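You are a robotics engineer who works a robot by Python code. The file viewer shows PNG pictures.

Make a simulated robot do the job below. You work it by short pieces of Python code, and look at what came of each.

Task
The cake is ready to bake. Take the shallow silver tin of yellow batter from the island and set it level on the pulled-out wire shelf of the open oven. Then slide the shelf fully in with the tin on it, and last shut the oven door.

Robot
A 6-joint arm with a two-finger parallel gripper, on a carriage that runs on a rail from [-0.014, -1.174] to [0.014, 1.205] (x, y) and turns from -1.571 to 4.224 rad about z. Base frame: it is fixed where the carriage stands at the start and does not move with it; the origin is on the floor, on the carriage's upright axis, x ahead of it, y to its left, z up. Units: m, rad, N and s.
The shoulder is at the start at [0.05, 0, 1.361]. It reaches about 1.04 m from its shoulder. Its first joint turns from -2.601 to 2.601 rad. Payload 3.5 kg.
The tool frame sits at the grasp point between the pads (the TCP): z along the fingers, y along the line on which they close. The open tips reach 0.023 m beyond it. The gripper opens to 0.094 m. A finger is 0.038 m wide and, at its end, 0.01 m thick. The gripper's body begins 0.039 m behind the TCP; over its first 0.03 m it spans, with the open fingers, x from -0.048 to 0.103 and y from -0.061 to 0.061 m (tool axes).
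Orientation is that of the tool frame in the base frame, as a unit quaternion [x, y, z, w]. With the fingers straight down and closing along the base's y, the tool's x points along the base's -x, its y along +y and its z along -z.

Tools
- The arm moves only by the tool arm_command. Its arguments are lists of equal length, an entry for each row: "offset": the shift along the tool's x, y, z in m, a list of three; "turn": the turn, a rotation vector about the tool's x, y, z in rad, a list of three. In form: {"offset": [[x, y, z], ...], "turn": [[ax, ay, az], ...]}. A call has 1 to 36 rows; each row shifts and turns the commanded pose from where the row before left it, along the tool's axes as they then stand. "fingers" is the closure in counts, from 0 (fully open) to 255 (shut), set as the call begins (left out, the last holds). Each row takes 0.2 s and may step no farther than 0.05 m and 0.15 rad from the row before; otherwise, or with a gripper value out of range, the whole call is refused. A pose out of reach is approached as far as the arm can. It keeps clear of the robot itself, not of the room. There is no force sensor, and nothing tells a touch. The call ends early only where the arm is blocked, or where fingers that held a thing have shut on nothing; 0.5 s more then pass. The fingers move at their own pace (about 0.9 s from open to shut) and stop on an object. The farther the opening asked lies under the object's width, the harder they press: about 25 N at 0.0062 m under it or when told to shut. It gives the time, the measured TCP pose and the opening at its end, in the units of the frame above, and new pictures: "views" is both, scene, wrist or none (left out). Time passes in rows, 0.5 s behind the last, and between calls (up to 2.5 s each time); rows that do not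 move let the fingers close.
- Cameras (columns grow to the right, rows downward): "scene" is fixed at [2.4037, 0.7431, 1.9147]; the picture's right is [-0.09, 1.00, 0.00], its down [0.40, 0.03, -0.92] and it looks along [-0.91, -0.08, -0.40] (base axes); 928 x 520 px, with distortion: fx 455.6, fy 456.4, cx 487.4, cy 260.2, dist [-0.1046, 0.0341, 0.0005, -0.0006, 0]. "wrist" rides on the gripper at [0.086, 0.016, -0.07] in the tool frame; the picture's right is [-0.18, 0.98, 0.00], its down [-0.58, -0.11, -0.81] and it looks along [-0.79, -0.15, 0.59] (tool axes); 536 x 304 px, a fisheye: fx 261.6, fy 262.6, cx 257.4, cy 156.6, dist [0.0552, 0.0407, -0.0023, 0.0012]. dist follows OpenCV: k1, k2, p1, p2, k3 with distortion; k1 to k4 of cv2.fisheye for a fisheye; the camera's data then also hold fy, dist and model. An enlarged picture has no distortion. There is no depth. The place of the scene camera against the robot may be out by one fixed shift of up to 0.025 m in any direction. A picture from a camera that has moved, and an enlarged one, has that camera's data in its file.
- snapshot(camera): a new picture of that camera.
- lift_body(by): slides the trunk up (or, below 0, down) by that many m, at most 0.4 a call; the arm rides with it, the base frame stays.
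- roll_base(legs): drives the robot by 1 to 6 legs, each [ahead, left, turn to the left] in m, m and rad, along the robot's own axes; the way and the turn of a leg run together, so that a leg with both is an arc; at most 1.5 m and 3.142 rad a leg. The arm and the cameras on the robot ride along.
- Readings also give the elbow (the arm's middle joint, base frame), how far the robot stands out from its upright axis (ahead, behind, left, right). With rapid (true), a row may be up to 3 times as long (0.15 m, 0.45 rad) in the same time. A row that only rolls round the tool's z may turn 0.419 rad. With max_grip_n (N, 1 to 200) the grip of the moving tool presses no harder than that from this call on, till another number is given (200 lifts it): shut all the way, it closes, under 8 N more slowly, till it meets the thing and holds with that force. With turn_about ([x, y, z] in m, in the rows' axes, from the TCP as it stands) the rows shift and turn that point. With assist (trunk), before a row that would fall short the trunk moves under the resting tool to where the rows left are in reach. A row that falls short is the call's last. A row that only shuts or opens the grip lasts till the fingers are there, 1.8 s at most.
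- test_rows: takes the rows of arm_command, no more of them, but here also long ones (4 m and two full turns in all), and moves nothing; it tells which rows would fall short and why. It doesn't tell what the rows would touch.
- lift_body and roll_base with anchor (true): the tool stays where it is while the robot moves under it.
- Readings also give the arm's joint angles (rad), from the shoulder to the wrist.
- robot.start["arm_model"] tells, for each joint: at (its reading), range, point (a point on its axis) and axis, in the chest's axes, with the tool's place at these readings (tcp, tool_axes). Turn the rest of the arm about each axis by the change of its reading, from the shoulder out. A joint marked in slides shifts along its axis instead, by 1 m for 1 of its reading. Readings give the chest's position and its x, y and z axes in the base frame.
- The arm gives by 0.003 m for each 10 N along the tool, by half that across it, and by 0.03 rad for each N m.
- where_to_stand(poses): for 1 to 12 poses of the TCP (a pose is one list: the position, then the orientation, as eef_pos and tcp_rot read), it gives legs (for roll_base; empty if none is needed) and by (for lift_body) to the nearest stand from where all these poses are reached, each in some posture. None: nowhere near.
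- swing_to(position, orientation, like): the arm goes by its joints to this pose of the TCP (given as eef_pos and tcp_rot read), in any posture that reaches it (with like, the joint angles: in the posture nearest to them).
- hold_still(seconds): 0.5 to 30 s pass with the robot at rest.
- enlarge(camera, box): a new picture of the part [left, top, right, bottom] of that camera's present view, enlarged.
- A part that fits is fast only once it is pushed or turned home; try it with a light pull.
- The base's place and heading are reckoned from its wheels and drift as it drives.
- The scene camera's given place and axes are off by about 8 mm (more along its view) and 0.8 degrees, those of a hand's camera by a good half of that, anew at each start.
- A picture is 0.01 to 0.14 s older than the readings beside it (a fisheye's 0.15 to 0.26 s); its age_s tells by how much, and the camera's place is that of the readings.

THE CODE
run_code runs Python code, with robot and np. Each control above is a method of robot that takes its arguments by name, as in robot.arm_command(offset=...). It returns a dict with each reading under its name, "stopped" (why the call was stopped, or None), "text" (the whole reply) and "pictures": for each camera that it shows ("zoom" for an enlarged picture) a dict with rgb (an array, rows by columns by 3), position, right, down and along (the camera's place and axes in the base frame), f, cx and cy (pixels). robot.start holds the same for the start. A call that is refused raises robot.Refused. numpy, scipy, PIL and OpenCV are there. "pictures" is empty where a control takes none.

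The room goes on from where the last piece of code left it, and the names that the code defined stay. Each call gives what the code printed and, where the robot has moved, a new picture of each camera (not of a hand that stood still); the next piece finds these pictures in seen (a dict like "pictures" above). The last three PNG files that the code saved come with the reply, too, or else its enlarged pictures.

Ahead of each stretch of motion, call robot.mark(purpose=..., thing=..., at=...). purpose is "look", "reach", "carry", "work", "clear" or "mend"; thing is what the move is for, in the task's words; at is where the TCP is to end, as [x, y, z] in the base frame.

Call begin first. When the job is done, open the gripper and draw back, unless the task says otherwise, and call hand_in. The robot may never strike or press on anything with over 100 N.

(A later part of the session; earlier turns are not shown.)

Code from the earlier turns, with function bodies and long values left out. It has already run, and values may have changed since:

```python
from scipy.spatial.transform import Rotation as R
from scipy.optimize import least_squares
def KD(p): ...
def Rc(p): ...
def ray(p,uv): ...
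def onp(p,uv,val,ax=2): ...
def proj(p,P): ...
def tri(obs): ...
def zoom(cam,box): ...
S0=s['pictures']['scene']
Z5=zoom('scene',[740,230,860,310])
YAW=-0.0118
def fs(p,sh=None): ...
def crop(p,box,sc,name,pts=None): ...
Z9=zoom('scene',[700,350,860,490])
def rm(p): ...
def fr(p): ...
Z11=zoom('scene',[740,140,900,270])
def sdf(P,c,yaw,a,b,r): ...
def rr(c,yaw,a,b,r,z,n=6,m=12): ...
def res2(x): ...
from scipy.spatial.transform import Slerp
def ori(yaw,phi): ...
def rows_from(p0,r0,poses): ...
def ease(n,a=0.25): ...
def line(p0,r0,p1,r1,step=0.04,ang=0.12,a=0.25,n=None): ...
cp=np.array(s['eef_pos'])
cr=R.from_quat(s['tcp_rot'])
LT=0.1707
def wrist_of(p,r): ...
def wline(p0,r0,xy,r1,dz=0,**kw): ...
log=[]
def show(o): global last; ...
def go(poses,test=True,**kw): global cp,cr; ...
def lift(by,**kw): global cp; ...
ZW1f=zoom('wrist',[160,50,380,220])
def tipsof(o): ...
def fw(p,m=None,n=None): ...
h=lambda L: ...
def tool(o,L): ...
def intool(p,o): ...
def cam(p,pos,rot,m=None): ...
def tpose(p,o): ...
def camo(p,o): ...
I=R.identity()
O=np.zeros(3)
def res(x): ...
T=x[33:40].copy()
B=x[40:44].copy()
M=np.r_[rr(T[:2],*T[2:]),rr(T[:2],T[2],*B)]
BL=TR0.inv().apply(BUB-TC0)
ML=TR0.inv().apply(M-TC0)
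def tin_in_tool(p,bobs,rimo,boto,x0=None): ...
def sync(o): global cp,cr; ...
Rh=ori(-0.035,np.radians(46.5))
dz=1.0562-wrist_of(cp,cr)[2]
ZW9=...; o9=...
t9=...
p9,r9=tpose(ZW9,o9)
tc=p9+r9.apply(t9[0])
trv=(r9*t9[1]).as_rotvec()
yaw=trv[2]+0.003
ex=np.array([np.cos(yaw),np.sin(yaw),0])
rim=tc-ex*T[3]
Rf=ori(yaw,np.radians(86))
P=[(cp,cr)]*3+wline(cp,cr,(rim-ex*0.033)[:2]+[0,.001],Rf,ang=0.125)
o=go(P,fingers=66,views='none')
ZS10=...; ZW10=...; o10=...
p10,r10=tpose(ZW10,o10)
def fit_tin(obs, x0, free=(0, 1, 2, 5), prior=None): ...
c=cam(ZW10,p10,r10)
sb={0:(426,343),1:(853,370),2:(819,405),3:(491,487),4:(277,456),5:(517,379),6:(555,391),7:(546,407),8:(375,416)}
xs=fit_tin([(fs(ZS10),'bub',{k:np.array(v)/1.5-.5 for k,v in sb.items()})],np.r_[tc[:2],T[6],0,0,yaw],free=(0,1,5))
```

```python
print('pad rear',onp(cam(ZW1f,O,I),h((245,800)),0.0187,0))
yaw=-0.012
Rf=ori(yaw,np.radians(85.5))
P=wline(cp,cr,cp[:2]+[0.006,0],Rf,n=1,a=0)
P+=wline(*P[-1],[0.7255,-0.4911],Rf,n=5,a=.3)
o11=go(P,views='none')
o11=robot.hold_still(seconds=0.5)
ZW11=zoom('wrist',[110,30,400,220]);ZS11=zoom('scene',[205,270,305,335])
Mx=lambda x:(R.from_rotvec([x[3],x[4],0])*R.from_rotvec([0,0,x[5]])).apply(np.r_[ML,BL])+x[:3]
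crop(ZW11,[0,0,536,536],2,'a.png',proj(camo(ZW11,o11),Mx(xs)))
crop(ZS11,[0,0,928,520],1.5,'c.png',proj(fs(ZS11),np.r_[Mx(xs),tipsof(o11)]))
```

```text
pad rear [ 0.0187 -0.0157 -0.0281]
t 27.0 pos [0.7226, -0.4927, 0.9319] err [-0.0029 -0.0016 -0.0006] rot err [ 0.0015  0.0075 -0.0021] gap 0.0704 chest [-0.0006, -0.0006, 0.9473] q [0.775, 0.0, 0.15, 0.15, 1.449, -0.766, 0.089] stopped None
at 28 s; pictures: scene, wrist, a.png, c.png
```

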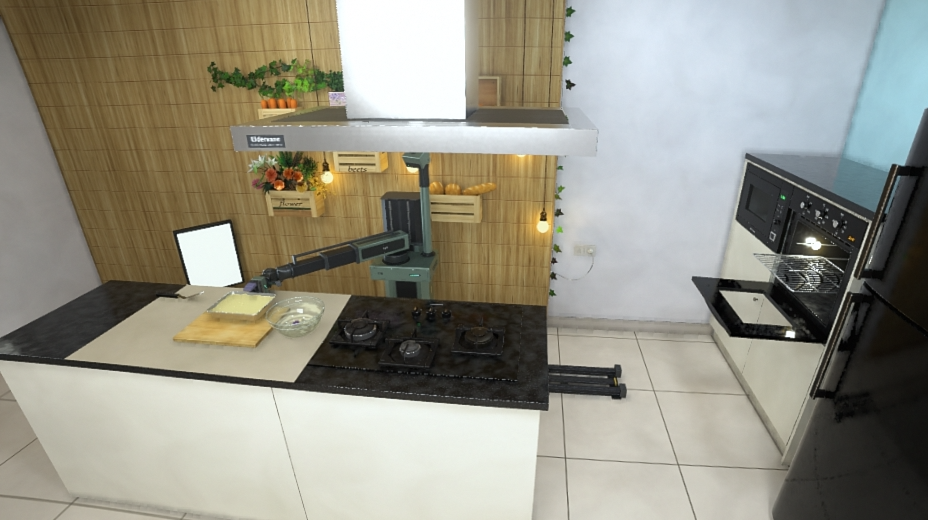

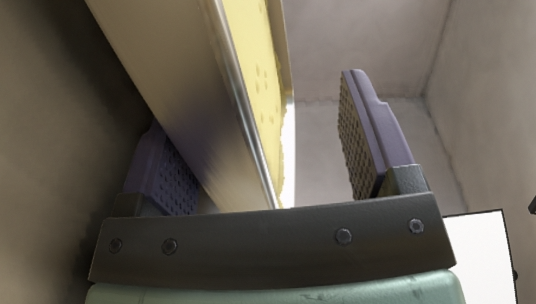

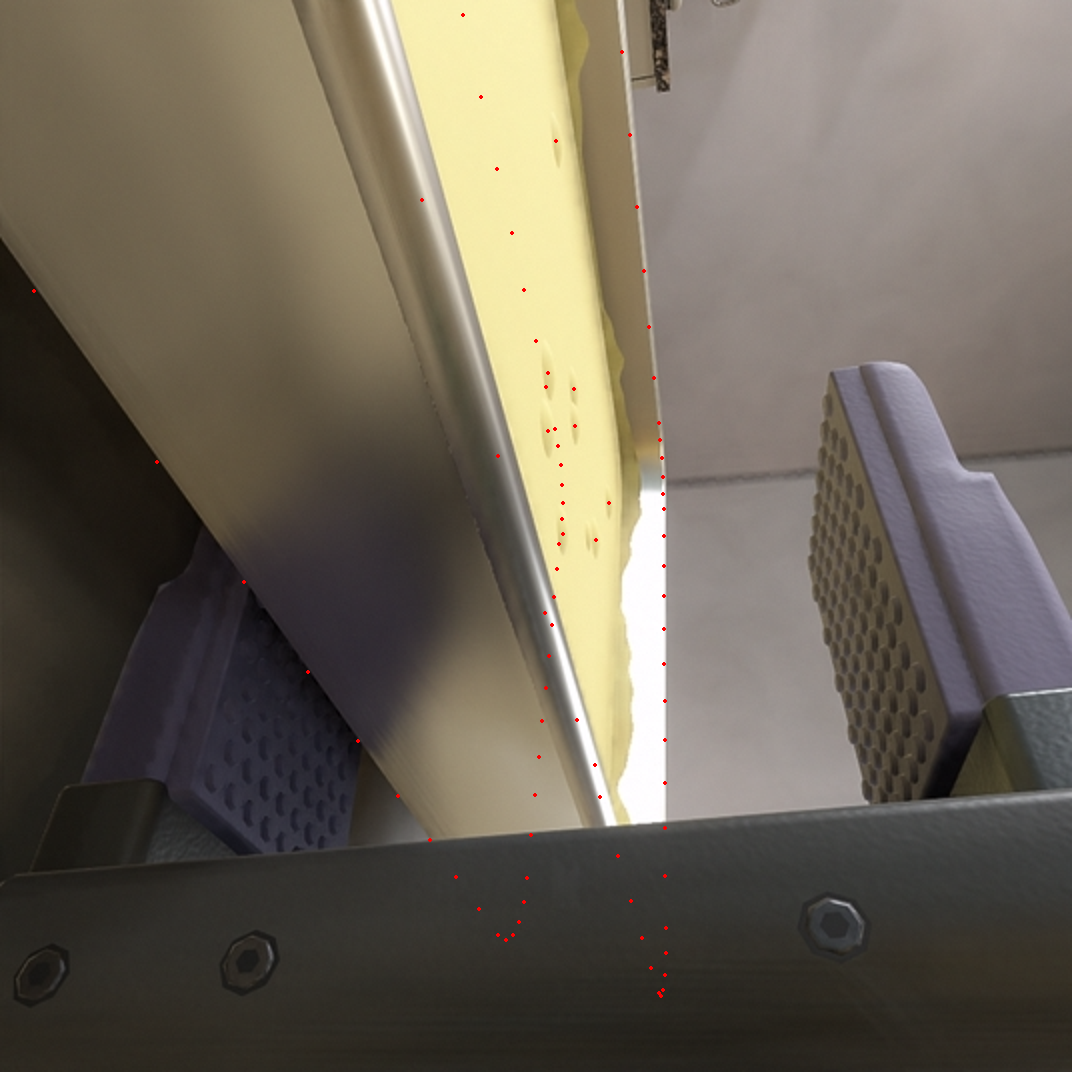

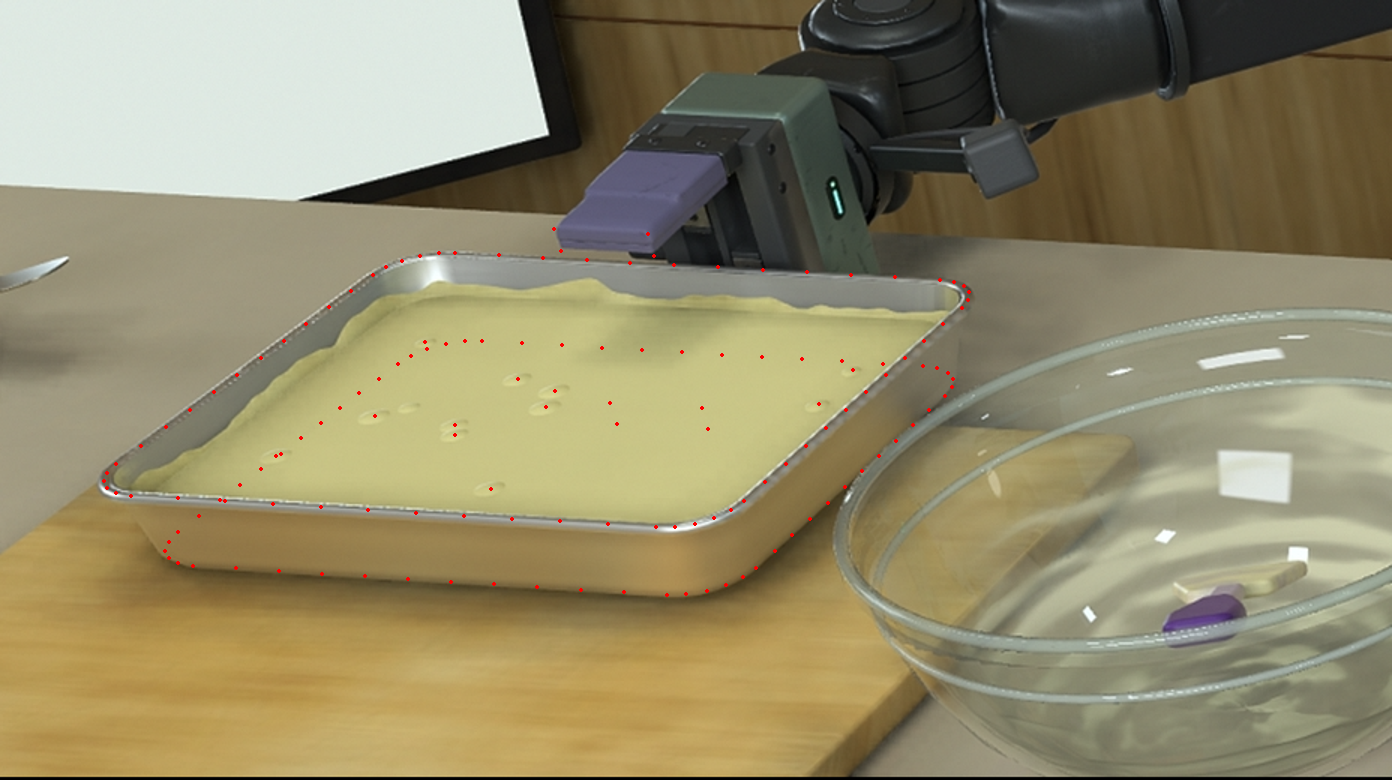

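```python
o=go([(cp,cr)]*6,fingers=255,max_grip_n=7,views='none')
robot.mark(purpose='carry',thing='silver tin of batter',at=[0.31,1.95,1.03])
Rl=ori(yaw,np.radians(91))
if not o['stopped'] and 0.03<o['finger_gap']<0.045:
    o=go([(cp,cr)]*2+wline(cp,cr,cp[:2],Rl,n=4,a=.3),max_grip_n=200,views='none')
o12=robot.hold_still(seconds=0.5);show(o12)
ZW12=zoom('wrist',[110,30,400,220]);ZS12=zoom('scene',[205,265,305,330])
crop(ZW12,[0,0,536,536],2,'a.png')
crop(ZS12,[0,0,928,520],1.5,'c.png',proj(fs(ZS12),tipsof(o12)))
```

```text
t 32.3 pos [0.7226, -0.4929, 0.9309] err [-0.0029 -0.0018 -0.0016] rot err [ 0.0006  0.0105 -0.001 ] gap 0.0379 chest [-0.0005, -0.0007, 0.9474] q [0.775, 0.0, 0.15, 0.15, 1.442, -0.766, 0.093] stopped None
t 34.4 pos [0.7231, -0.4926, 0.9461] err [-0.0024 -0.0015 -0.0028] rot err [0.0021 0.0094 0.002 ] gap 0.0379 chest [0.0008, -0.0007, 0.9447] q [0.775, 0.0, 0.15, 0.15, 1.583, -0.764, -0.007] stopped None
t 34.9 pos [0.7232, -0.4923, 0.9467] err [-0.0023 -0.0012 -0.0022] rot err [0.0061 0.0054 0.0021] gap 0.0379 chest [0.0008, -0.0007, 0.9448] q [0.775, 0.0, 0.15, 0.15, 1.588, -0.764, -0.009] stopped None
at 35 s; pictures: scene, wrist, a.png, c.png
```

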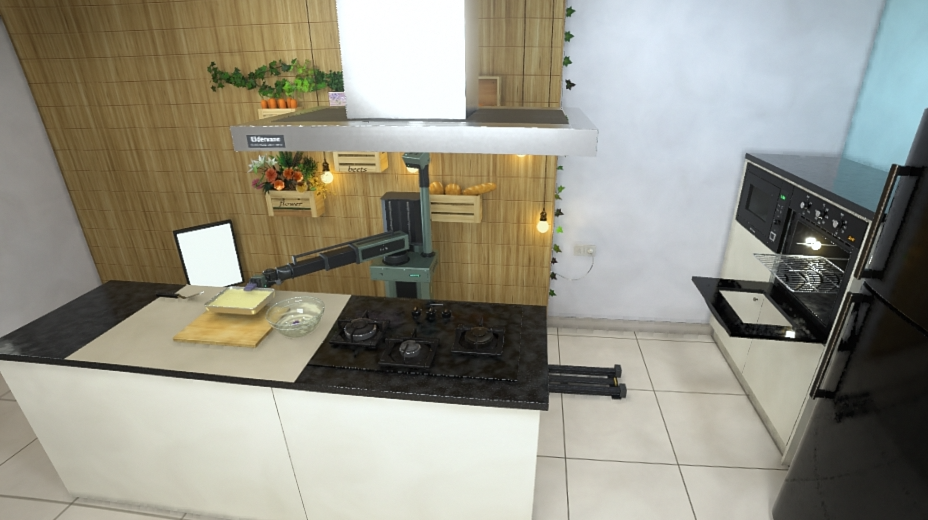

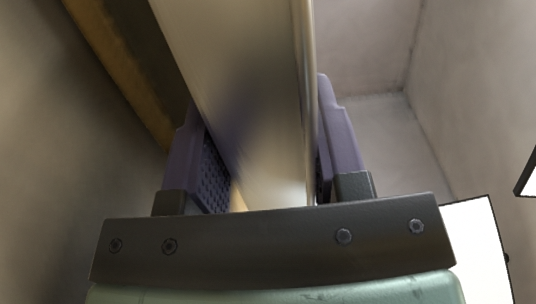

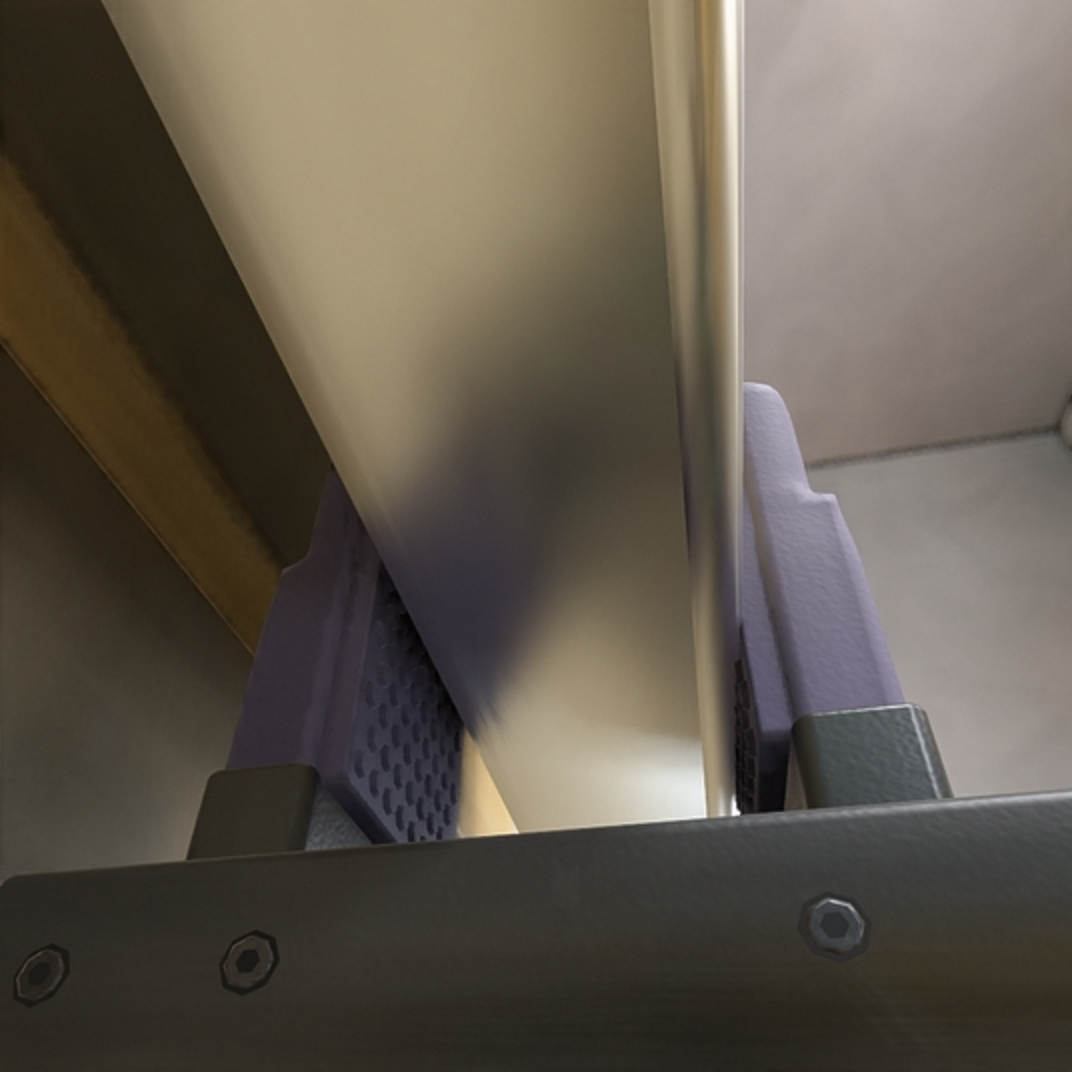

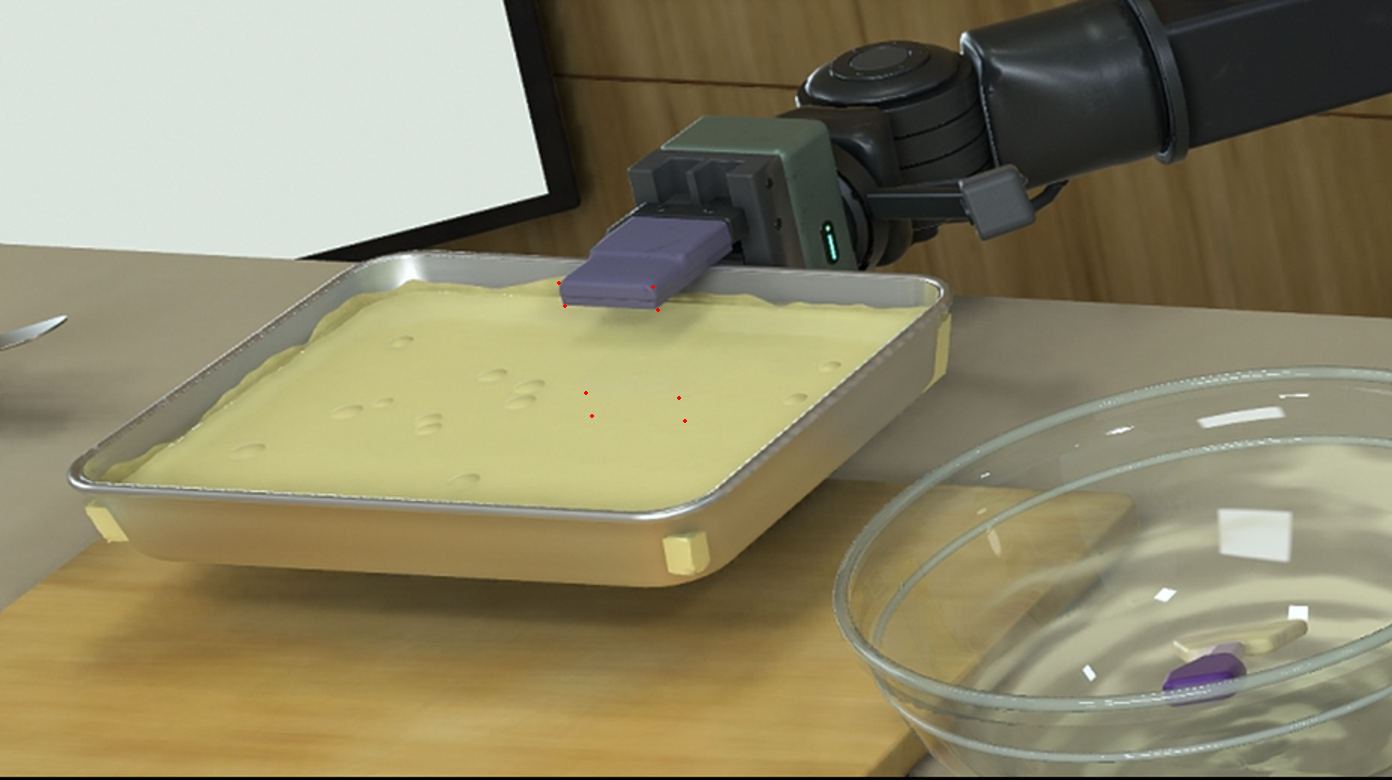

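```python
p12,r12=tpose(ZW12,o12)
g15=lambda L:np.array(L)/1.5-.5
sb={0:(402,342),1:(830,367),2:(795,399),4:(248,451),5:(492,375),6:(530,386),7:(520,402),8:(347,412)}
x12=fit_tin([(fs(ZS12),'rim',g15([(72,478),(110,489),(400,504),(650,517),(700,503),(830,397),(946,296),(900,276),(520,256),(400,251),(350,268),(200,373)])),(cam(ZW12,p12,r12),'bot',h([(101,0),(334,462),(518,831)])),(cam(ZW12,p12,r12),'rim',h([(697,0),(710,400),(722,812)]))],[0.797,-0.492,0.965,0,0,-0.012],free=range(6))
TinT=r12.inv().apply(x12[:3]-p12);print('tin centre in tool',TinT,p12)
for z in(0.98,1.0,1.02,1.04):
    print(z,[onp(fr(Z5),u,z)[:2] for u in[(133,156),(404,393),(618,176),(712,405)]])
for yy in(2.175,):
    for n_,p,u in[('panel TL',Z11,(349,191)),('panel TR',Z11,(664,332))]: print(n_,onp(fr(p),u,yy,1))
print(onp(fr(Z9),(467,412),0))
for u in[(568,165),(585,183)]:print('fridge handle low',[onp(fr(Z9),u,xx,0) for xx in(.7,.75,.8)])
print('fridge',[onp(fr(S0),(772,520),z) for z in(0,.05)])
Zc=zoom('scene',[170,280,290,352])
```

```text
rms 1.19 [ 0.8018 -0.4933  0.9658 -0.0036 -0.0102 -0.0146]
tin centre in tool [-0.0008  0.0183  0.079 ] [ 0.723  -0.4916  0.9467]
0.98 [array([0.0755, 1.989 ]), array([0.512 , 1.9891]), array([0.0752, 2.3804]), array([0.5072, 2.1985])]
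1.0 [array([0.1257, 1.963 ]), array([0.5528, 1.9631]), array([0.1254, 2.346 ]), array([0.5481, 2.168 ])]
1.02 [array([0.1758, 1.9371]), array([0.5936, 1.9371]), array([0.1755, 2.3117]), array([0.589 , 2.1376])]
1.04 [array([0.2259, 1.9111]), array([0.6343, 1.9112]), array([0.2257, 2.2773]), array([0.6298, 2.1071])]
panel TL [-0.0233  2.175   1.3416]
panel TR [0.5844 2.175  1.3445]
[0.6044 2.1712 0.    ]
fridge handle low [array([0.7   , 2.1036, 0.5483]), array([0.75  , 2.0649, 0.5881]), array([0.8   , 2.0262, 0.628 ])]
fridge handle low [array([0.7   , 2.1324, 0.521 ]), array([0.75  , 2.0929, 0.5617]), array([0.8   , 2.0533, 0.6023])]
fridge [array([0.9467, 1.9725, 0.    ]), array([0.985 , 1.9413, 0.05  ])]
at 35 s; pictures: 129_zoom.png
```

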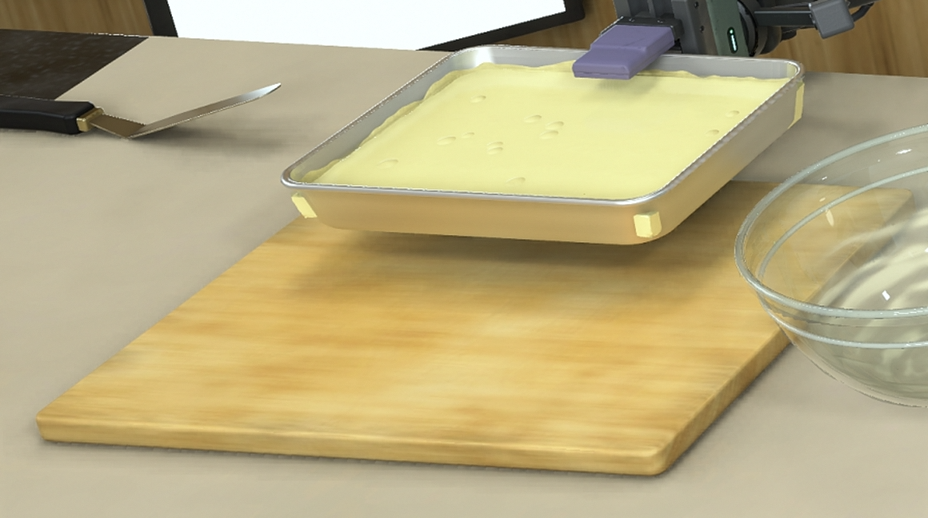

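```python
o=lift(0.095)
def polar(p0,r0,w1,yaw0,yaw1,phi0,phi1,sh,n,a=.22,dip=0.):
    w0=wrist_of(p0,r0);d0=w0[:2]-sh;d1=np.array(w1)-sh
    a0,a1=np.arctan2(d0[1],d0[0]),np.arctan2(d1[1],d1[0]);q0,q1=np.linalg.norm(d0),np.linalg.norm(d1)
    def at(u):
        q=q0+(q1-q0)*u-dip*4*u*(1-u);an=a0+(a1-a0)*u;r=ori(yaw0+(yaw1-yaw0)*u,phi0+(phi1-phi0)*u)
        return np.r_[sh+q*np.array([np.cos(an),np.sin(an)]),w0[2]]+r.apply([0,0,LT]),r
    U=np.linspace(0,1,200);Pp=np.array([at(u)[0] for u in U]);S=np.r_[0,np.cumsum(np.linalg.norm(np.diff(Pp,axis=0),axis=1))]
    return [at(np.interp(e*S[-1],S,U)) for e in ease(n,a)]
YO=np.pi/2+YAW
P=polar(cp,cr,[0.05+0.236,0.42],yaw,YO,np.radians(91),np.radians(90.6),np.array([0.05,0.]),35,dip=0.07)
off,tr=rows_from(cp,cr,P);print(np.linalg.norm(off,axis=1).max(),np.linalg.norm(tr,axis=1).max(),P[-1][0])
if not o['stopped'] and abs(o['finger_gap']-0.0379)<0.001:
    o13=go(P,views='none')
    if o13:
        u=proj(fs(S0),cp+cr.apply(TinT))[0];ZS13=zoom('scene',[int(u[0]-55),int(u[1]-32),int(u[0]+45),int(u[1]+30)])
```

```text
t 36.6 pos [0.7228, -0.4929, 1.0399] err [-0.0027 -0.0018 -0.004 ] rot err [0.0031 0.0064 0.003 ] gap 0.0379 chest [0.0002, 0.0007, 1.04] q [0.775, 0.0, 0.15, 0.15, 1.59, -0.764, -0.009] stopped None
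0.04683321074170096 0.06544839685082149 [0.288  0.5907 1.0427]
NOT RUN would fall short: row 16 (row 16: the arm can't take that pose from this posture; short by 0.035 m and 0.035 rad; no clear posture reaches the last pose from here; with assist the robot looks for a place from which the rows are in reach)
at 37 s; pictures: scene, wrist
```

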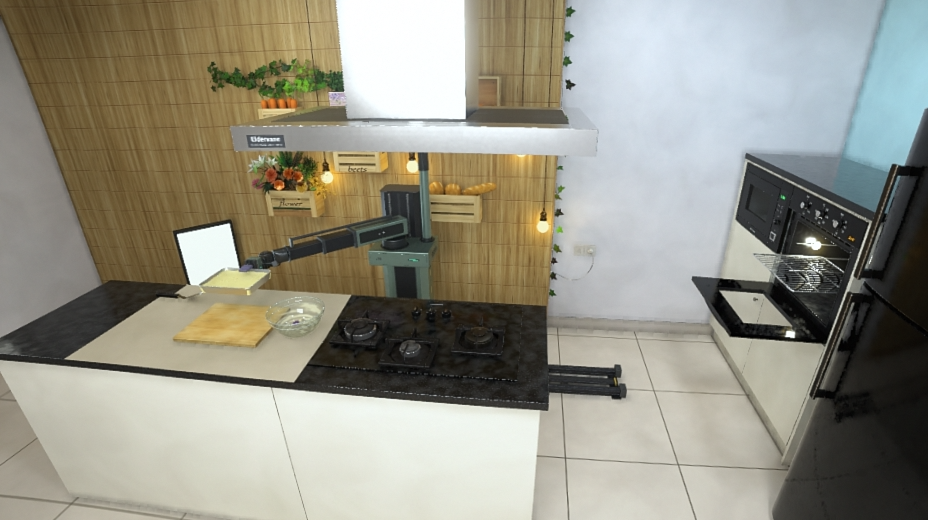

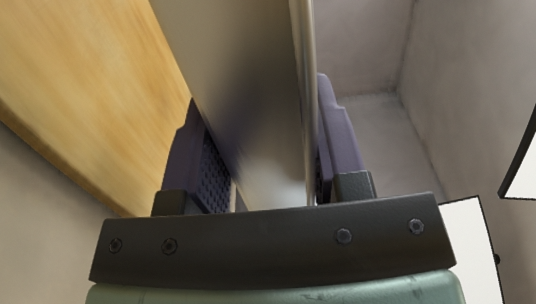

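```python
sh0=np.array([0.05,0.])
for n,dip in[(35,.07),(36,.07),(34,.07),(36,0.03),(36,0.1),(33,.1)]:
    P=polar(cp,cr,[0.05+0.236,0.42],yaw,YO,np.radians(91),np.radians(90.6),sh0,n,dip=dip)
    off,tr=rows_from(cp,cr,P);W=np.array([wrist_of(*q)[:2]-sh0 for q in P])
    print(n,dip,np.linalg.norm(off,axis=1).max().round(4),robot.test_rows(offset=off,turn=tr)['text'][:150],np.arctan2(W[:,1],W[:,0])[13:18],np.linalg.norm(W,axis=1)[15])
Zr=zoom('scene',[340,140,480,290])
```

```text
35 0.07 0.0468 would fall short: row 16 (row 16: the arm can't take that pose from this posture; short by 0.035 m and 0.035 rad; no clear posture reaches the last po [-0.1816 -0.1174 -0.0519  0.0148  0.0827] 0.5493218773907461
36 0.07 0.0455 would fall short: row 16 (row 16: the arm can't take that pose from this posture; short by 0.045 m and 0.052 rad; no clear posture reaches the last po [-0.2064 -0.1444 -0.0812 -0.0168  0.0486] 0.5539031496411648
34 0.07 0.0482 would fall short: row 16 (row 16: the arm can't take that pose from this posture; short by 0.036 m and 0.052 rad; no clear posture reaches the last po [-0.1552 -0.0885 -0.0206  0.0486  0.1191] 0.5445896578534993
36 0.03 0.047 would fall short: row 16 (row 16: the arm can't take that pose from this posture; short by 0.035 m and 0.035 rad; no clear posture reaches the last po [-0.1848 -0.1225 -0.0593  0.0046  0.0693] 0.5884859217765496
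36 0.1 0.0446 would fall short: row 16 (row 16: the arm can't take that pose from this posture; short by 0.033 m and 0.035 rad; no clear posture reaches the last po [-0.2237 -0.162  -0.0988 -0.0342  0.0319] 0.5288620313202775
33 0.1 0.0487 would fall short: row 14 (row 14: the arm can't take that pose from this posture; short by 0.013 m and 0.017 rad; no clear posture reaches the last po [-0.1449 -0.0755 -0.0043  0.0686  0.1432] 0.5129913698360673
at 38 s; pictures: scene, wrist, 139_zoom.png
```

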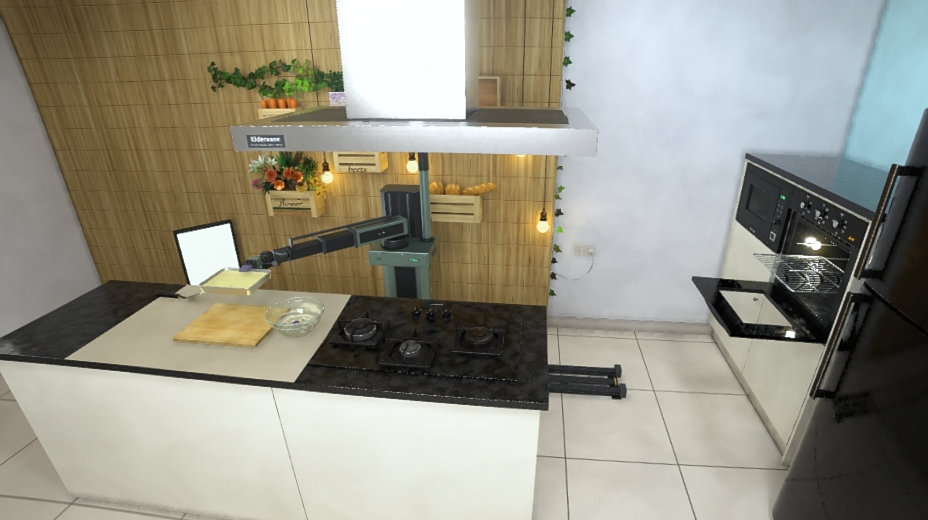

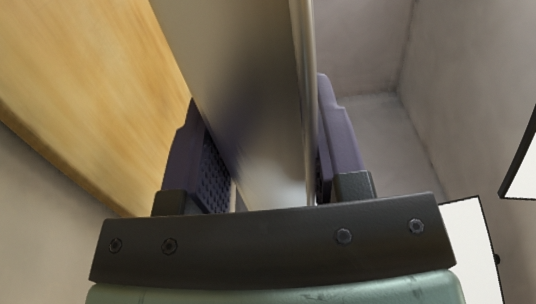

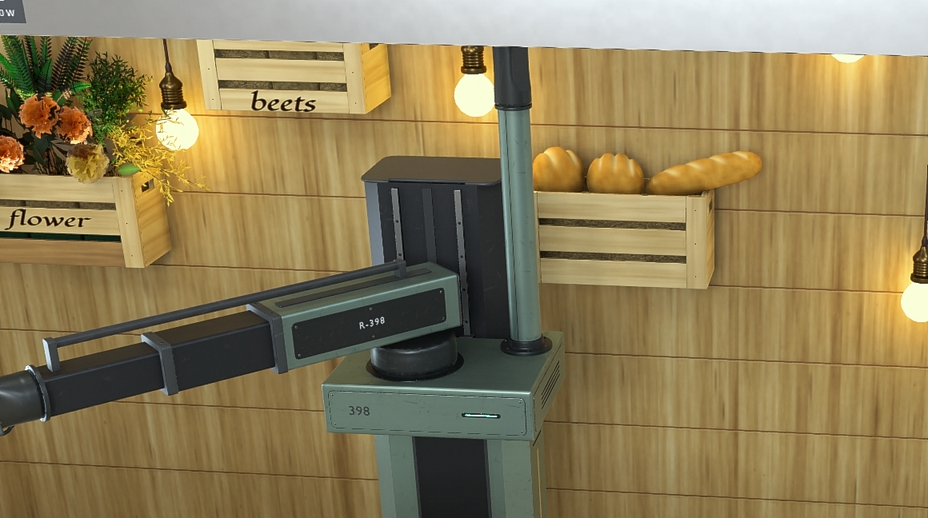

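```python
wz=wrist_of(cp,cr)[2]
def pose_at(az,q,rel,ph=90.8):
    r=ori(az+rel,np.radians(ph));return np.r_[sh0+q*np.array([np.cos(az),np.sin(az)]),wz]+r.apply([0,0,LT]),r
for q,rel in[(.55,.68),(.55,.4),(.55,1.0),(.7,.76),(.45,.68)]:
    AZ=list(np.linspace(-.7,-.3,6))+list(np.arange(-.26,0.3,.02))
    off,tr=rows_from(cp,cr,[pose_at(a,q,rel) for a in AZ])
    print(q,rel,robot.test_rows(offset=off,turn=tr)['text'][:200])
print(np.round(AZ,2))
for n,a in[(36,.1),(36,.15),(36,.3)]:
    P=polar(cp,cr,[0.05+0.236,0.42],yaw,YO,np.radians(91),np.radians(90.6),sh0,n,a=a,dip=.1)
    off,tr=rows_from(cp,cr,P);W=np.array([wrist_of(*q)[:2]-sh0 for q in P])
    print(n,a,np.linalg.norm(off,axis=1).max().round(4),robot.test_rows(offset=off,turn=tr)['text'][:150],np.arctan2(W[:,1],W[:,0])[13:18])
```

```text
0.55 0.68 every row is in reach
0.55 0.4 every row is in reach
0.55 1.0 every row is in reach
0.7 0.76 every row is in reach
0.45 0.68 every row is in reach
[-0.7  -0.62 -0.54 -0.46 -0.38 -0.3  -0.26 -0.24 -0.22 -0.2  -0.18 -0.16
 -0.14 -0.12 -0.1  -0.08 -0.06 -0.04 -0.02 -0.    0.02  0.04  0.06  0.08
  0.1   0.12  0.14  0.16  0.18  0.2   0.22  0.24  0.26  0.28  0.3 ]
36 0.1 0.0386 would fall short: row 16 (row 16: the arm can't take that pose from this posture; short by 0.019 m and 0.017 rad; no clear posture reaches the last po [-0.1907 -0.1367 -0.0816 -0.0254  0.0319]
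36 0.15 0.0409 would fall short: row 16 (row 16: the arm can't take that pose from this posture; short by 0.02 m and 0.017 rad; another posture of the arm reaches th [-0.2033 -0.1464 -0.0882 -0.0287  0.0319]
36 0.3 0.0497 would fall short: row 14 (row 14: the arm can't take that pose from this posture; short by 0.013 m and 0.017 rad; no clear posture reaches the last po [-0.2514 -0.1833 -0.1134 -0.0416  0.0319]
at 38 s; pictures: scene, wrist
```

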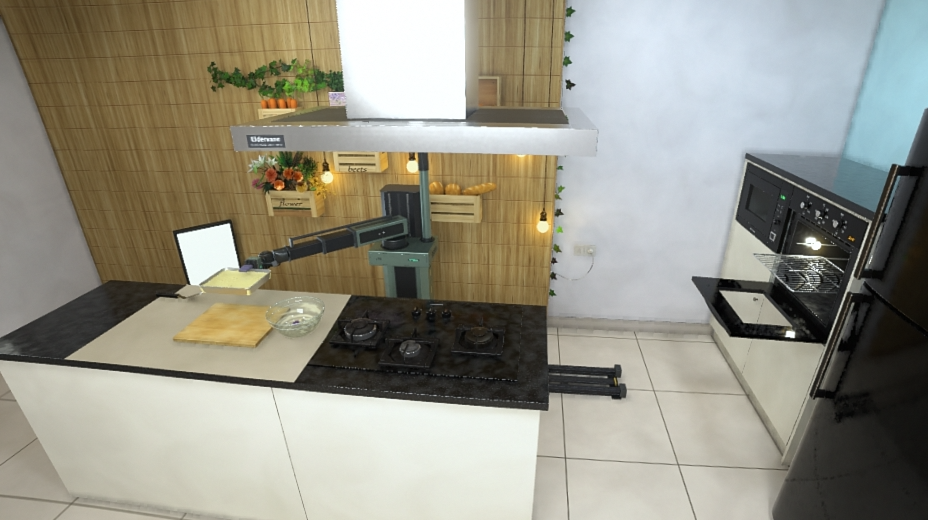

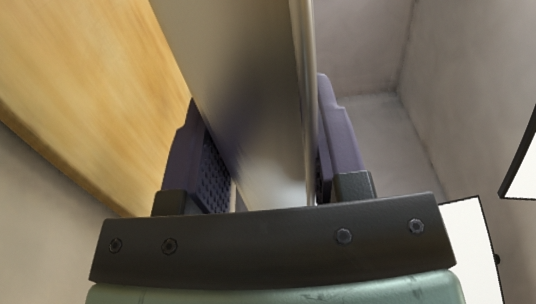

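```python
for dz,dip,w1 in[(-.001,.07,[.286,.42]),(-.002,.07,[.286,.42]),(.001,.07,[.286,.42]),(0,0,[.286,.42]),(0,.07,[.286,.45]),(0,.15,[.286,.42]),(0,-0.03,[.286,.42])]:
    P=polar(cp+[0,0,dz],cr,w1,yaw,YO,np.radians(91),np.radians(90.6),sh0,36,a=.2,dip=dip)
    off,tr=rows_from(cp,cr,P)
    print(dz,dip,w1,np.linalg.norm(off,axis=1).max().round(4),robot.test_rows(offset=off,turn=tr)['text'][:130])
P=polar(cp,cr,[0.05+0.236,0.42],yaw,YO,np.radians(91),np.radians(90.6),sh0,36,dip=.07)
off,tr=rows_from(cp,cr,P)
print(robot.test_rows(offset=off[:17],turn=tr[:17])['text'][:130])
off,tr=rows_from(cp,cr,P[8:]);print(robot.test_rows(offset=off,turn=tr)['text'][:130])
off,tr=rows_from(cp,cr,P[3:]);print(robot.test_rows(offset=off,turn=tr)['text'][:130])
```

```text
-0.001 0.07 [0.286, 0.42] 0.0444 would fall short: row 16 (row 16: the arm can't take that pose from this posture; short by 0.011 m and 0.017 rad; another posture 
-0.002 0.07 [0.286, 0.42] 0.0444 would fall short: row 25 (row 25: the arm can't take that pose from this posture; short by 0.012 m and 0.017 rad; another posture 
0.001 0.07 [0.286, 0.42] 0.0444 would fall short: row 14 (row 14: the arm can't take that pose from this posture; short by 0.023 m and 0.017 rad; no clear posture
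0 0 [0.286, 0.42] 0.047 would fall short: row 16 (row 16: the arm can't take that pose from this posture; short by 0.035 m and 0.035 rad; no clear posture
0 0.07 [0.286, 0.45] 0.0456 would fall short: row 16 (row 16: the arm can't take that pose from this posture; short by 0.034 m and 0.035 rad; no clear posture
0 0.15 [0.286, 0.42] 0.0423 would fall short: row 16 (row 16: the arm can't take that pose from this posture; short by 0.042 m and 0.052 rad; no clear posture
0 -0.03 [0.286, 0.42] 0.0483 would fall short: row 16 (row 16: the arm can't take that pose from this posture; short by 0.036 m and 0.035 rad; no clear posture
would fall short: row 16 (row 16: the arm can't take that pose from this posture; short by 0.045 m and 0.052 rad; another posture 
would fall short: row 10, 12, 13, 14, 15, 17, 18, 19, 20, 21, 22, 23, 24, 25, 26, 27, 28 (row 10: the arm can't take that pose fro
would fall short: row 14, 25 (row 14: the arm can't take that pose from this posture; short by 0.012 m and 0.017 rad; no clear pos
at 38 s; pictures: scene, wrist
```

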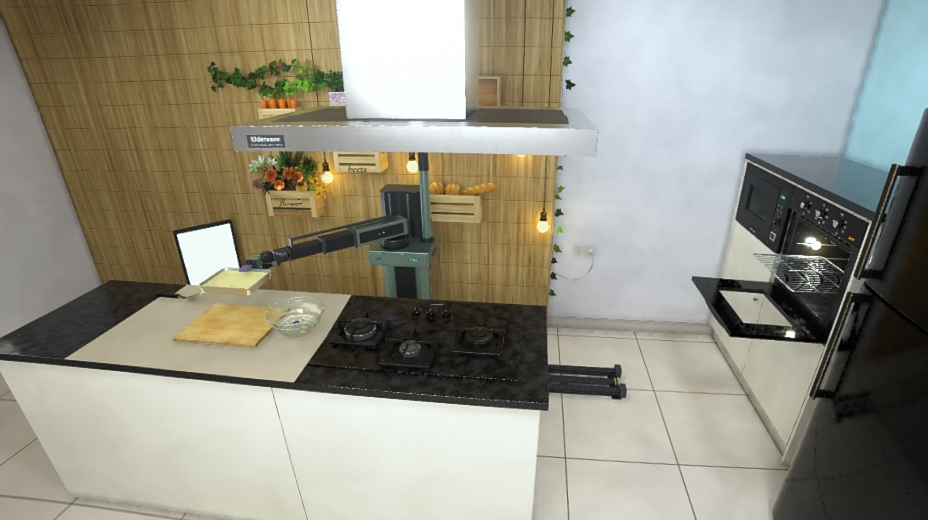

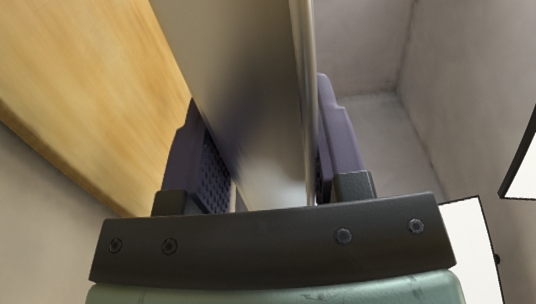

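```python
def okp(poses):
    off,tr=rows_from(cp,cr,poses);return 'every row' in robot.test_rows(offset=off,turn=tr)['text']
print([ (d,okp([(cp+[0,0,d/1000],cr)])) for d in range(-5,5)])
for ax in(0.002,0.004,0.006):
    out=[]
    for ay in(0,0.003,0.006):
        E=R.from_rotvec([ax,ay,0]);cr2=E*cr
        P=polar(cp,cr2,[.286,.42],yaw,YO,np.radians(91)-ay,np.radians(90.5),sh0,36,a=.2,dip=.07)
        off,tr=rows_from(cp,cr2,P);out.append(robot.test_rows(offset=off,turn=tr)['text'][:40])
    print(ax,out)
```

```text
[(-5, False), (-4, False), (-3, True), (-2, True), (-1, True), (0, True), (1, True), (2, True), (3, True), (4, False)]
0.002 ['would fall short: row 16 (row 16: the ar', 'would fall short: row 16, 33 (row 16: th', 'would fall short: row 16, 28 (row 16: th']
0.004 ['every row is in reach', 'every row is in reach', 'every row is in reach']
0.006 ['every row is in reach', 'every row is in reach', 'would fall short: row 33 (row 33: the ar']
at 38 s; pictures: scene, wrist
```

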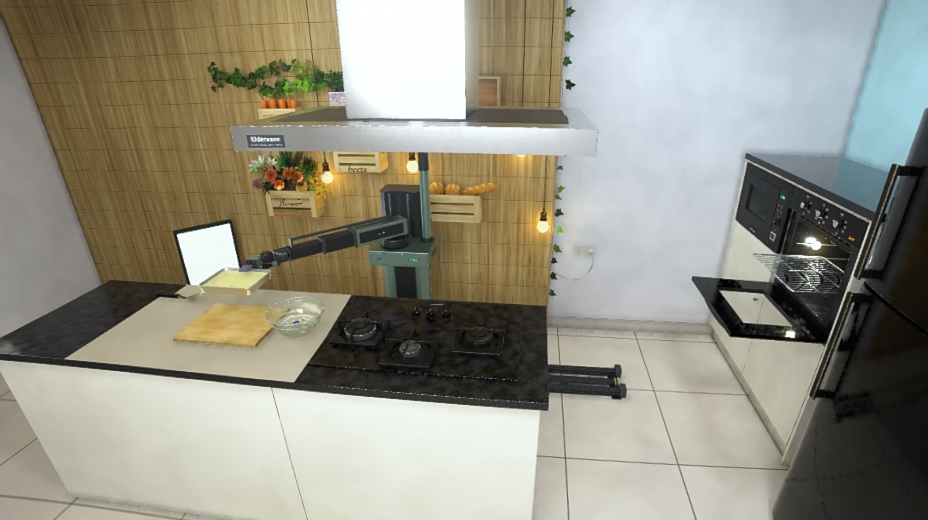

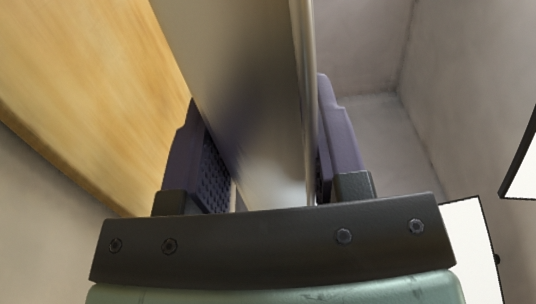

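```python
cr=R.from_rotvec([.0045,.002,0])*cr;cp=cp+[-.002,-.001,-.001]
P=polar(cp,cr,[.286,.42],yaw,YO,np.radians(91)-.002,np.radians(90.5),sh0,36,a=.2,dip=.07)
o13=go(P,views='none')
if o13:
    u=proj(fs(S0),cp+cr.apply(TinT))[0];ZS13=zoom('scene',[int(u[0]-55),int(u[1]-32),int(u[0]+45),int(u[1]+30)])
```

```text
t 40.7 pos [0.7716, -0.1487, 1.0393] err [ 0.4836 -0.7394 -0.0024] rot err [-0.0152 -0.0081 -1.2093] gap 0.0379 chest [0.0003, 0.0009, 1.0404] q [0.356, 0.0, 0.098, 0.098, 1.576, -0.705, -0.016] stopped None
at 41 s; pictures: scene, wrist, 183_zoom.png
```

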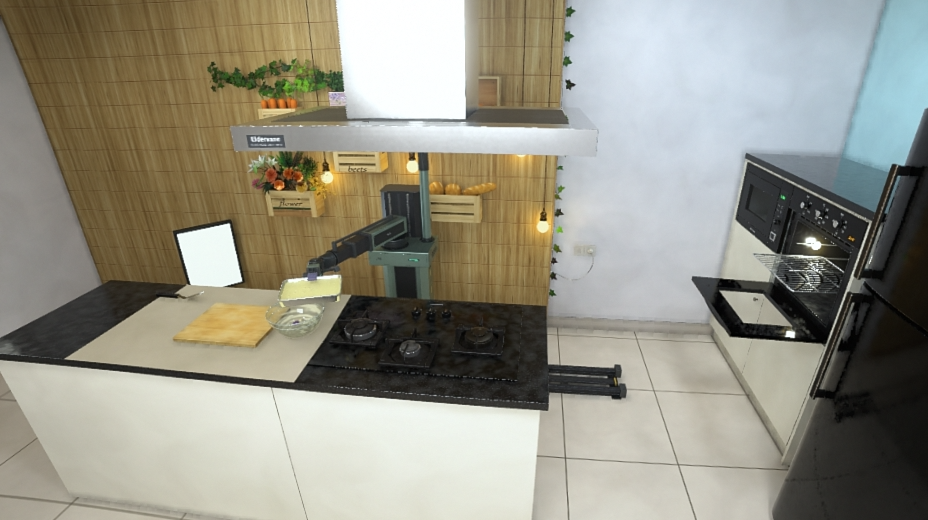

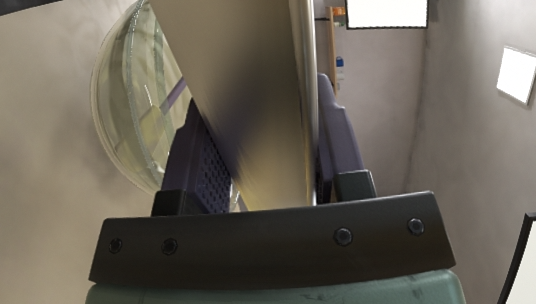

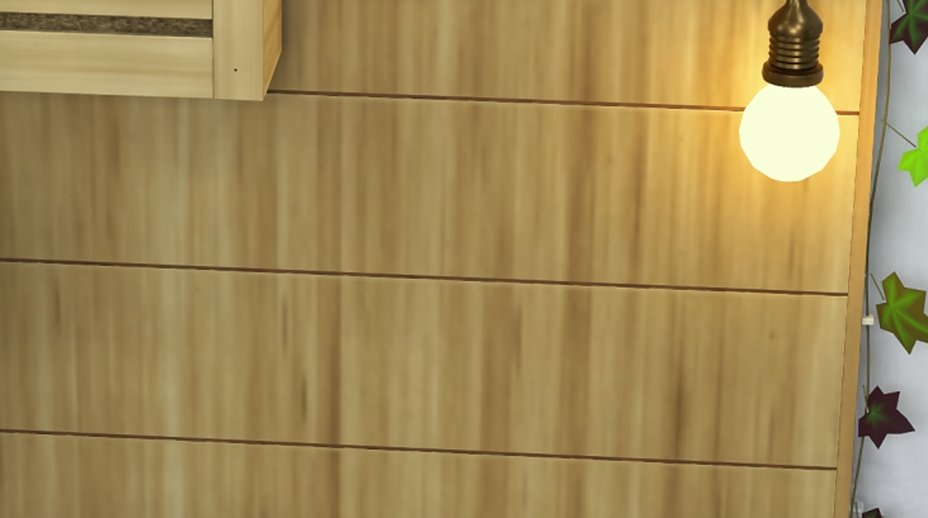

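```python
print(o13['text'])
for i in range(9,15): print(i+1,P[i][0],P[i][1].apply([0,0,1]))
print(R.from_quat(o13['tcp_rot']).apply([0,0,1]))
ZS13=zoom('scene',[245,255,385,345])
```

```text
time_s: 40.7
eef_pos: [0.7716, -0.1487, 1.0393]
tcp_rot: [0.401, 0.582, 0.577, 0.41]
finger_gap: 0.0379
joint angles: [0.356, 0.0, 0.098, 0.098, 1.576, -0.705, -0.016]
elbow: [0.5163, -0.1732, 1.0392]
out of reach, approached as far as the arm can: row 12 (row 12: the arm can't take that pose from this posture; short by 0.022 m and 0.017 rad)
joints allow a turn about the tool's z of: [2.967, -2.967]
trunk travel left (down, up): [-0.567, 0.403]
robot x, y, heading: [0.0008, 0.0007, 0.008]
stands out: [0.8, 0.287, 1.417, 1.386]
chest position: [0.0003, 0.0009, 1.0404]
chest axes: [[1.0, 0.0, -0.0006], [0.0, 1.0, 0.0001], [0.0006, -0.0001, 1.0]]
10 [ 0.7759 -0.2136  1.0427] [0.9615 0.2746 0.0142]
11 [ 0.7761 -0.1692  1.0426] [0.947  0.3208 0.014 ]
12 [ 0.7741 -0.1248  1.0426] [0.9301 0.3671 0.0138]
13 [ 0.7699 -0.0806  1.0426] [0.9105 0.4134 0.0136]
14 [ 0.7634 -0.0367  1.0425] [0.8881 0.4594 0.0134]
15 [0.7546 0.0069 1.0425] [0.863  0.505  0.0131]
[0.9395 0.3426 0.0015]
at 41 s; pictures: 185_zoom.png
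```

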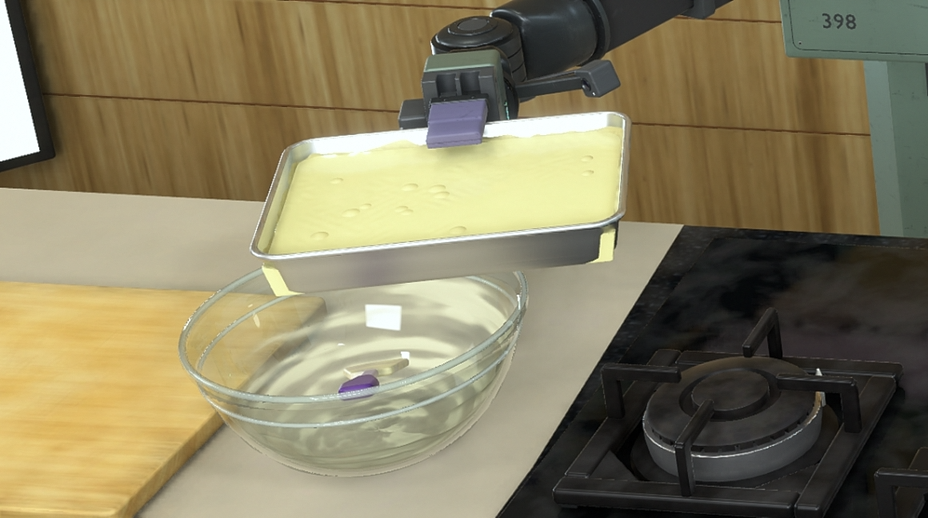

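```python
import re,time
cp=(P[10][0]+P[11][0])/2;cr=Slerp([0,1],R.concatenate([P[10][1],P[11][1]]))(.5)
def ttext(poses):
    off,tr=rows_from(cp,cr,poses);return robot.test_rows(offset=off,turn=tr)['text']
def lastok(poses):
    t=ttext(poses)
    if 'every row' in t: return True
    rows=[int(a) for a in re.match(r'would fall short: row ([\d, ]+)',t).group(1).replace(',',' ').split()]
    return len(poses) not in rows
def zwin(pre,it=7):
    p,r=pre[-1] if pre else (cp,cr);out=[]
    for sg in(1,-1):
        lo,hi=0,0.008
        for _ in range(it):
            m=(lo+hi)/2
            if lastok(pre+[(p+[0,0,sg*m],r)]): lo=m
            else: hi=m
        out.append(sg*(lo+hi)/2)
    return np.array(out)
t0=time.time()
print('here',zwin([])*1000)
for d in[(.2,0,0),(-.1,0,0),(0,.15,0),(0,-.25,0)]: print(d,zwin([(cp+np.array(d),cr)])*1000)
print(time.time()-t0)
wz=wrist_of(cp,cr)[2]
for az in(0.7,-1.3):
    print(az,ttext([pose_at(a,.6,.7) for a in np.linspace(-.35,az,5)[1:]]+[pose_at(az,.86,.7),pose_at(az,.92,.7)])[:200])
```

```text
here [ 2.2813 -4.4688]
(0.2, 0, 0) [ 3.2813 -3.6562]
(-0.1, 0, 0) [ 0.7812 -6.1562]
(0, 0.15, 0) [ 1.9688 -4.8438]
(0, -0.25, 0) [ 1.0312 -5.6562]
20.730453729629517
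0.7 would fall short: row 4, 5, 6 (row 4: the arm can't take that pose from this posture; short by 0.109 m and 0.157 rad; no clear posture reaches the last pose from here; with assist the robot looks for 
-1.3 would fall short: row 2, 3, 4, 5, 6 (row 2: the arm can't take that pose from this posture; short by 0.041 m and 0.052 rad; no clear posture reaches the last pose from here; with assist the robot look
at 41 s; pictures: scene, wrist
```

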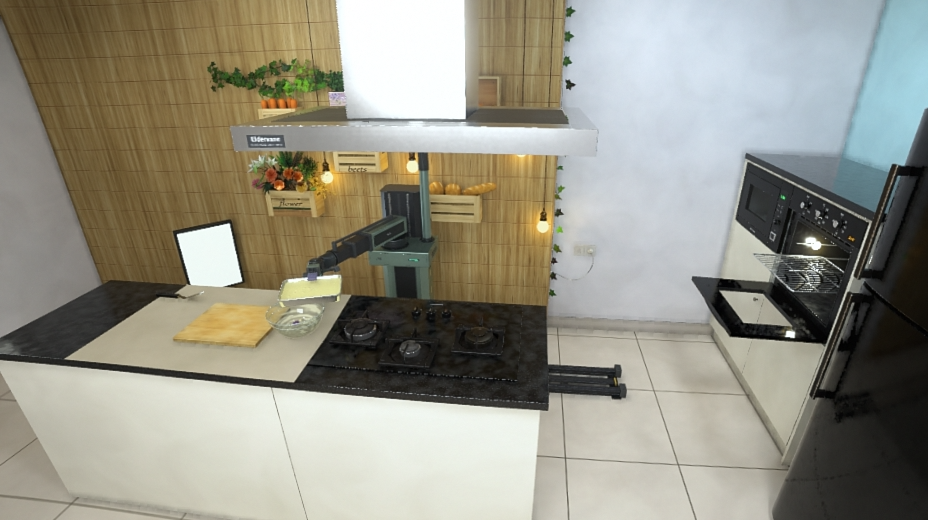

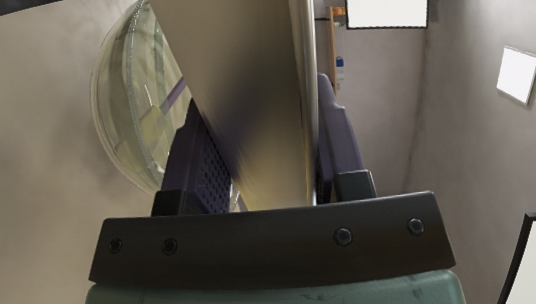

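```python
def calib(ds,chest_z,it=7):
    global cp,cr,WZ
    A=[];b=[]
    for d in ds:
        w=zwin([(cp+np.r_[d,0],cr)] if np.any(d) else [],it);print(d,(w*1000).round(2),end='; ')
        if 0.0055<w[0]-w[1]<0.008: A.append([1,d[0],d[1]]);b.append(w.mean())
    k=np.linalg.lstsq(np.array(A),np.array(b),rcond=None)[0];print('\nplane',k*1000,'res',(np.array(A)@k-b)*1000)
    cr=R.from_rotvec([-k[2],k[1],0])*cr
    WZ=chest_z;cp=cp.copy();cp[2]=WZ+cr.apply([0,0,LT])[2]-k[0]
LT=0.172
cp[:2]=o13['eef_pos'][:2]
calib([(0,0),(.2,0),(-.1,0),(0,.15),(0,-.25)],1.0403)
print(cp,cr.apply([0,0,1]),cr.apply([1,0,0]))
wz=WZ
for az in(0.7,-1.3):
    print(az,ttext([pose_at(a,.6,.7) for a in np.linspace(-.35,az,5)]+[pose_at(az,.86,.7),pose_at(az,.92,.7)])[:150])
print(ttext([pose_at(-.35,.6,.7),pose_at(-.35,.86,.7),pose_at(-.35,.92,.7)])[:150])
for dz in(-1.5,-1,-.5,-.25,0,.25,.5,1,1.5):
    p0=cp.copy();p0[2]=WZ+cr.apply([0,0,LT])[2]+dz/1000
    out=[]
    for n in(30,32,34):
        P=polar(p0,cr,[.286,.42],0.350,YO,np.arccos(-cr.apply([0,0,1])[2]),np.radians(90.6),sh0,n,a=.2,dip=.03)
        out.append(ttext(P)[:30])
    print(dz,out)
```

```text
(0, 0) [ 2.28 -4.47]; (0.2, 0) [ 3.28 -3.66]; (-0.1, 0) [ 0.78 -6.16]; (0, 0.15) [ 1.97 -4.84]; (0, -0.25) [ 1.03 -5.66]; 
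plane [-1.6562  7.9373  2.3163] res [-0.5624  0.1188  0.2376  0.1288  0.0773]
[ 0.7716 -0.1487  1.0429] [0.9389 0.3441 0.0056] [-0.3441  0.9389  0.0006]
0.7 would fall short: row 5, 7 (row 5: the arm can't take that pose from this posture; short by 0.085 m and 0.122 rad; no clear posture reaches the last p
-1.3 would fall short: row 5, 6, 7 (row 5: the arm can't take that pose from this posture; short by 0.152 m and 0.209 rad; no clear posture reaches the las
would fall short: row 3 (row 3: joint 2, 3 at its end (1 is at the shoulder); short by 0.051 m and 0.0 rad; no clear posture reaches the last pose fro
-1.5 ['every row is in reach', 'every row is in reach', 'every row is in reach']
-1 ['every row is in reach', 'every row is in reach', 'every row is in reach']
-0.5 ['would fall short: row 16, 28 (', 'would fall short: row 16, 28 (', 'would fall short: row 16, 28 (']
-0.25 ['would fall short: row 16, 28 (', 'would fall short: row 16, 28 (', 'would fall short: row 16, 28 (']
0 ['would fall short: row 16, 28 (', 'would fall short: row 16, 28 (', 'would fall short: row 16, 28 (']
0.25 ['would fall short: row 16, 28 (', 'would fall short: row 14 (row ', 'would fall short: row 14, 33 (']
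0.5 ['would fall short: row 14 (row ', 'would fall short: row 14 (row ', 'would fall short: row 14, 33 (']
1 ['would fall short: row 14 (row ', 'would fall short: row 14 (row ', 'would fall short: row 14, 33 (']
1.5 ['would fall short: row 14 (row ', 'would fall short: row 14 (row ', 'would fall short: row 14, 33 (']
at 41 s; pictures: scene, wrist
```

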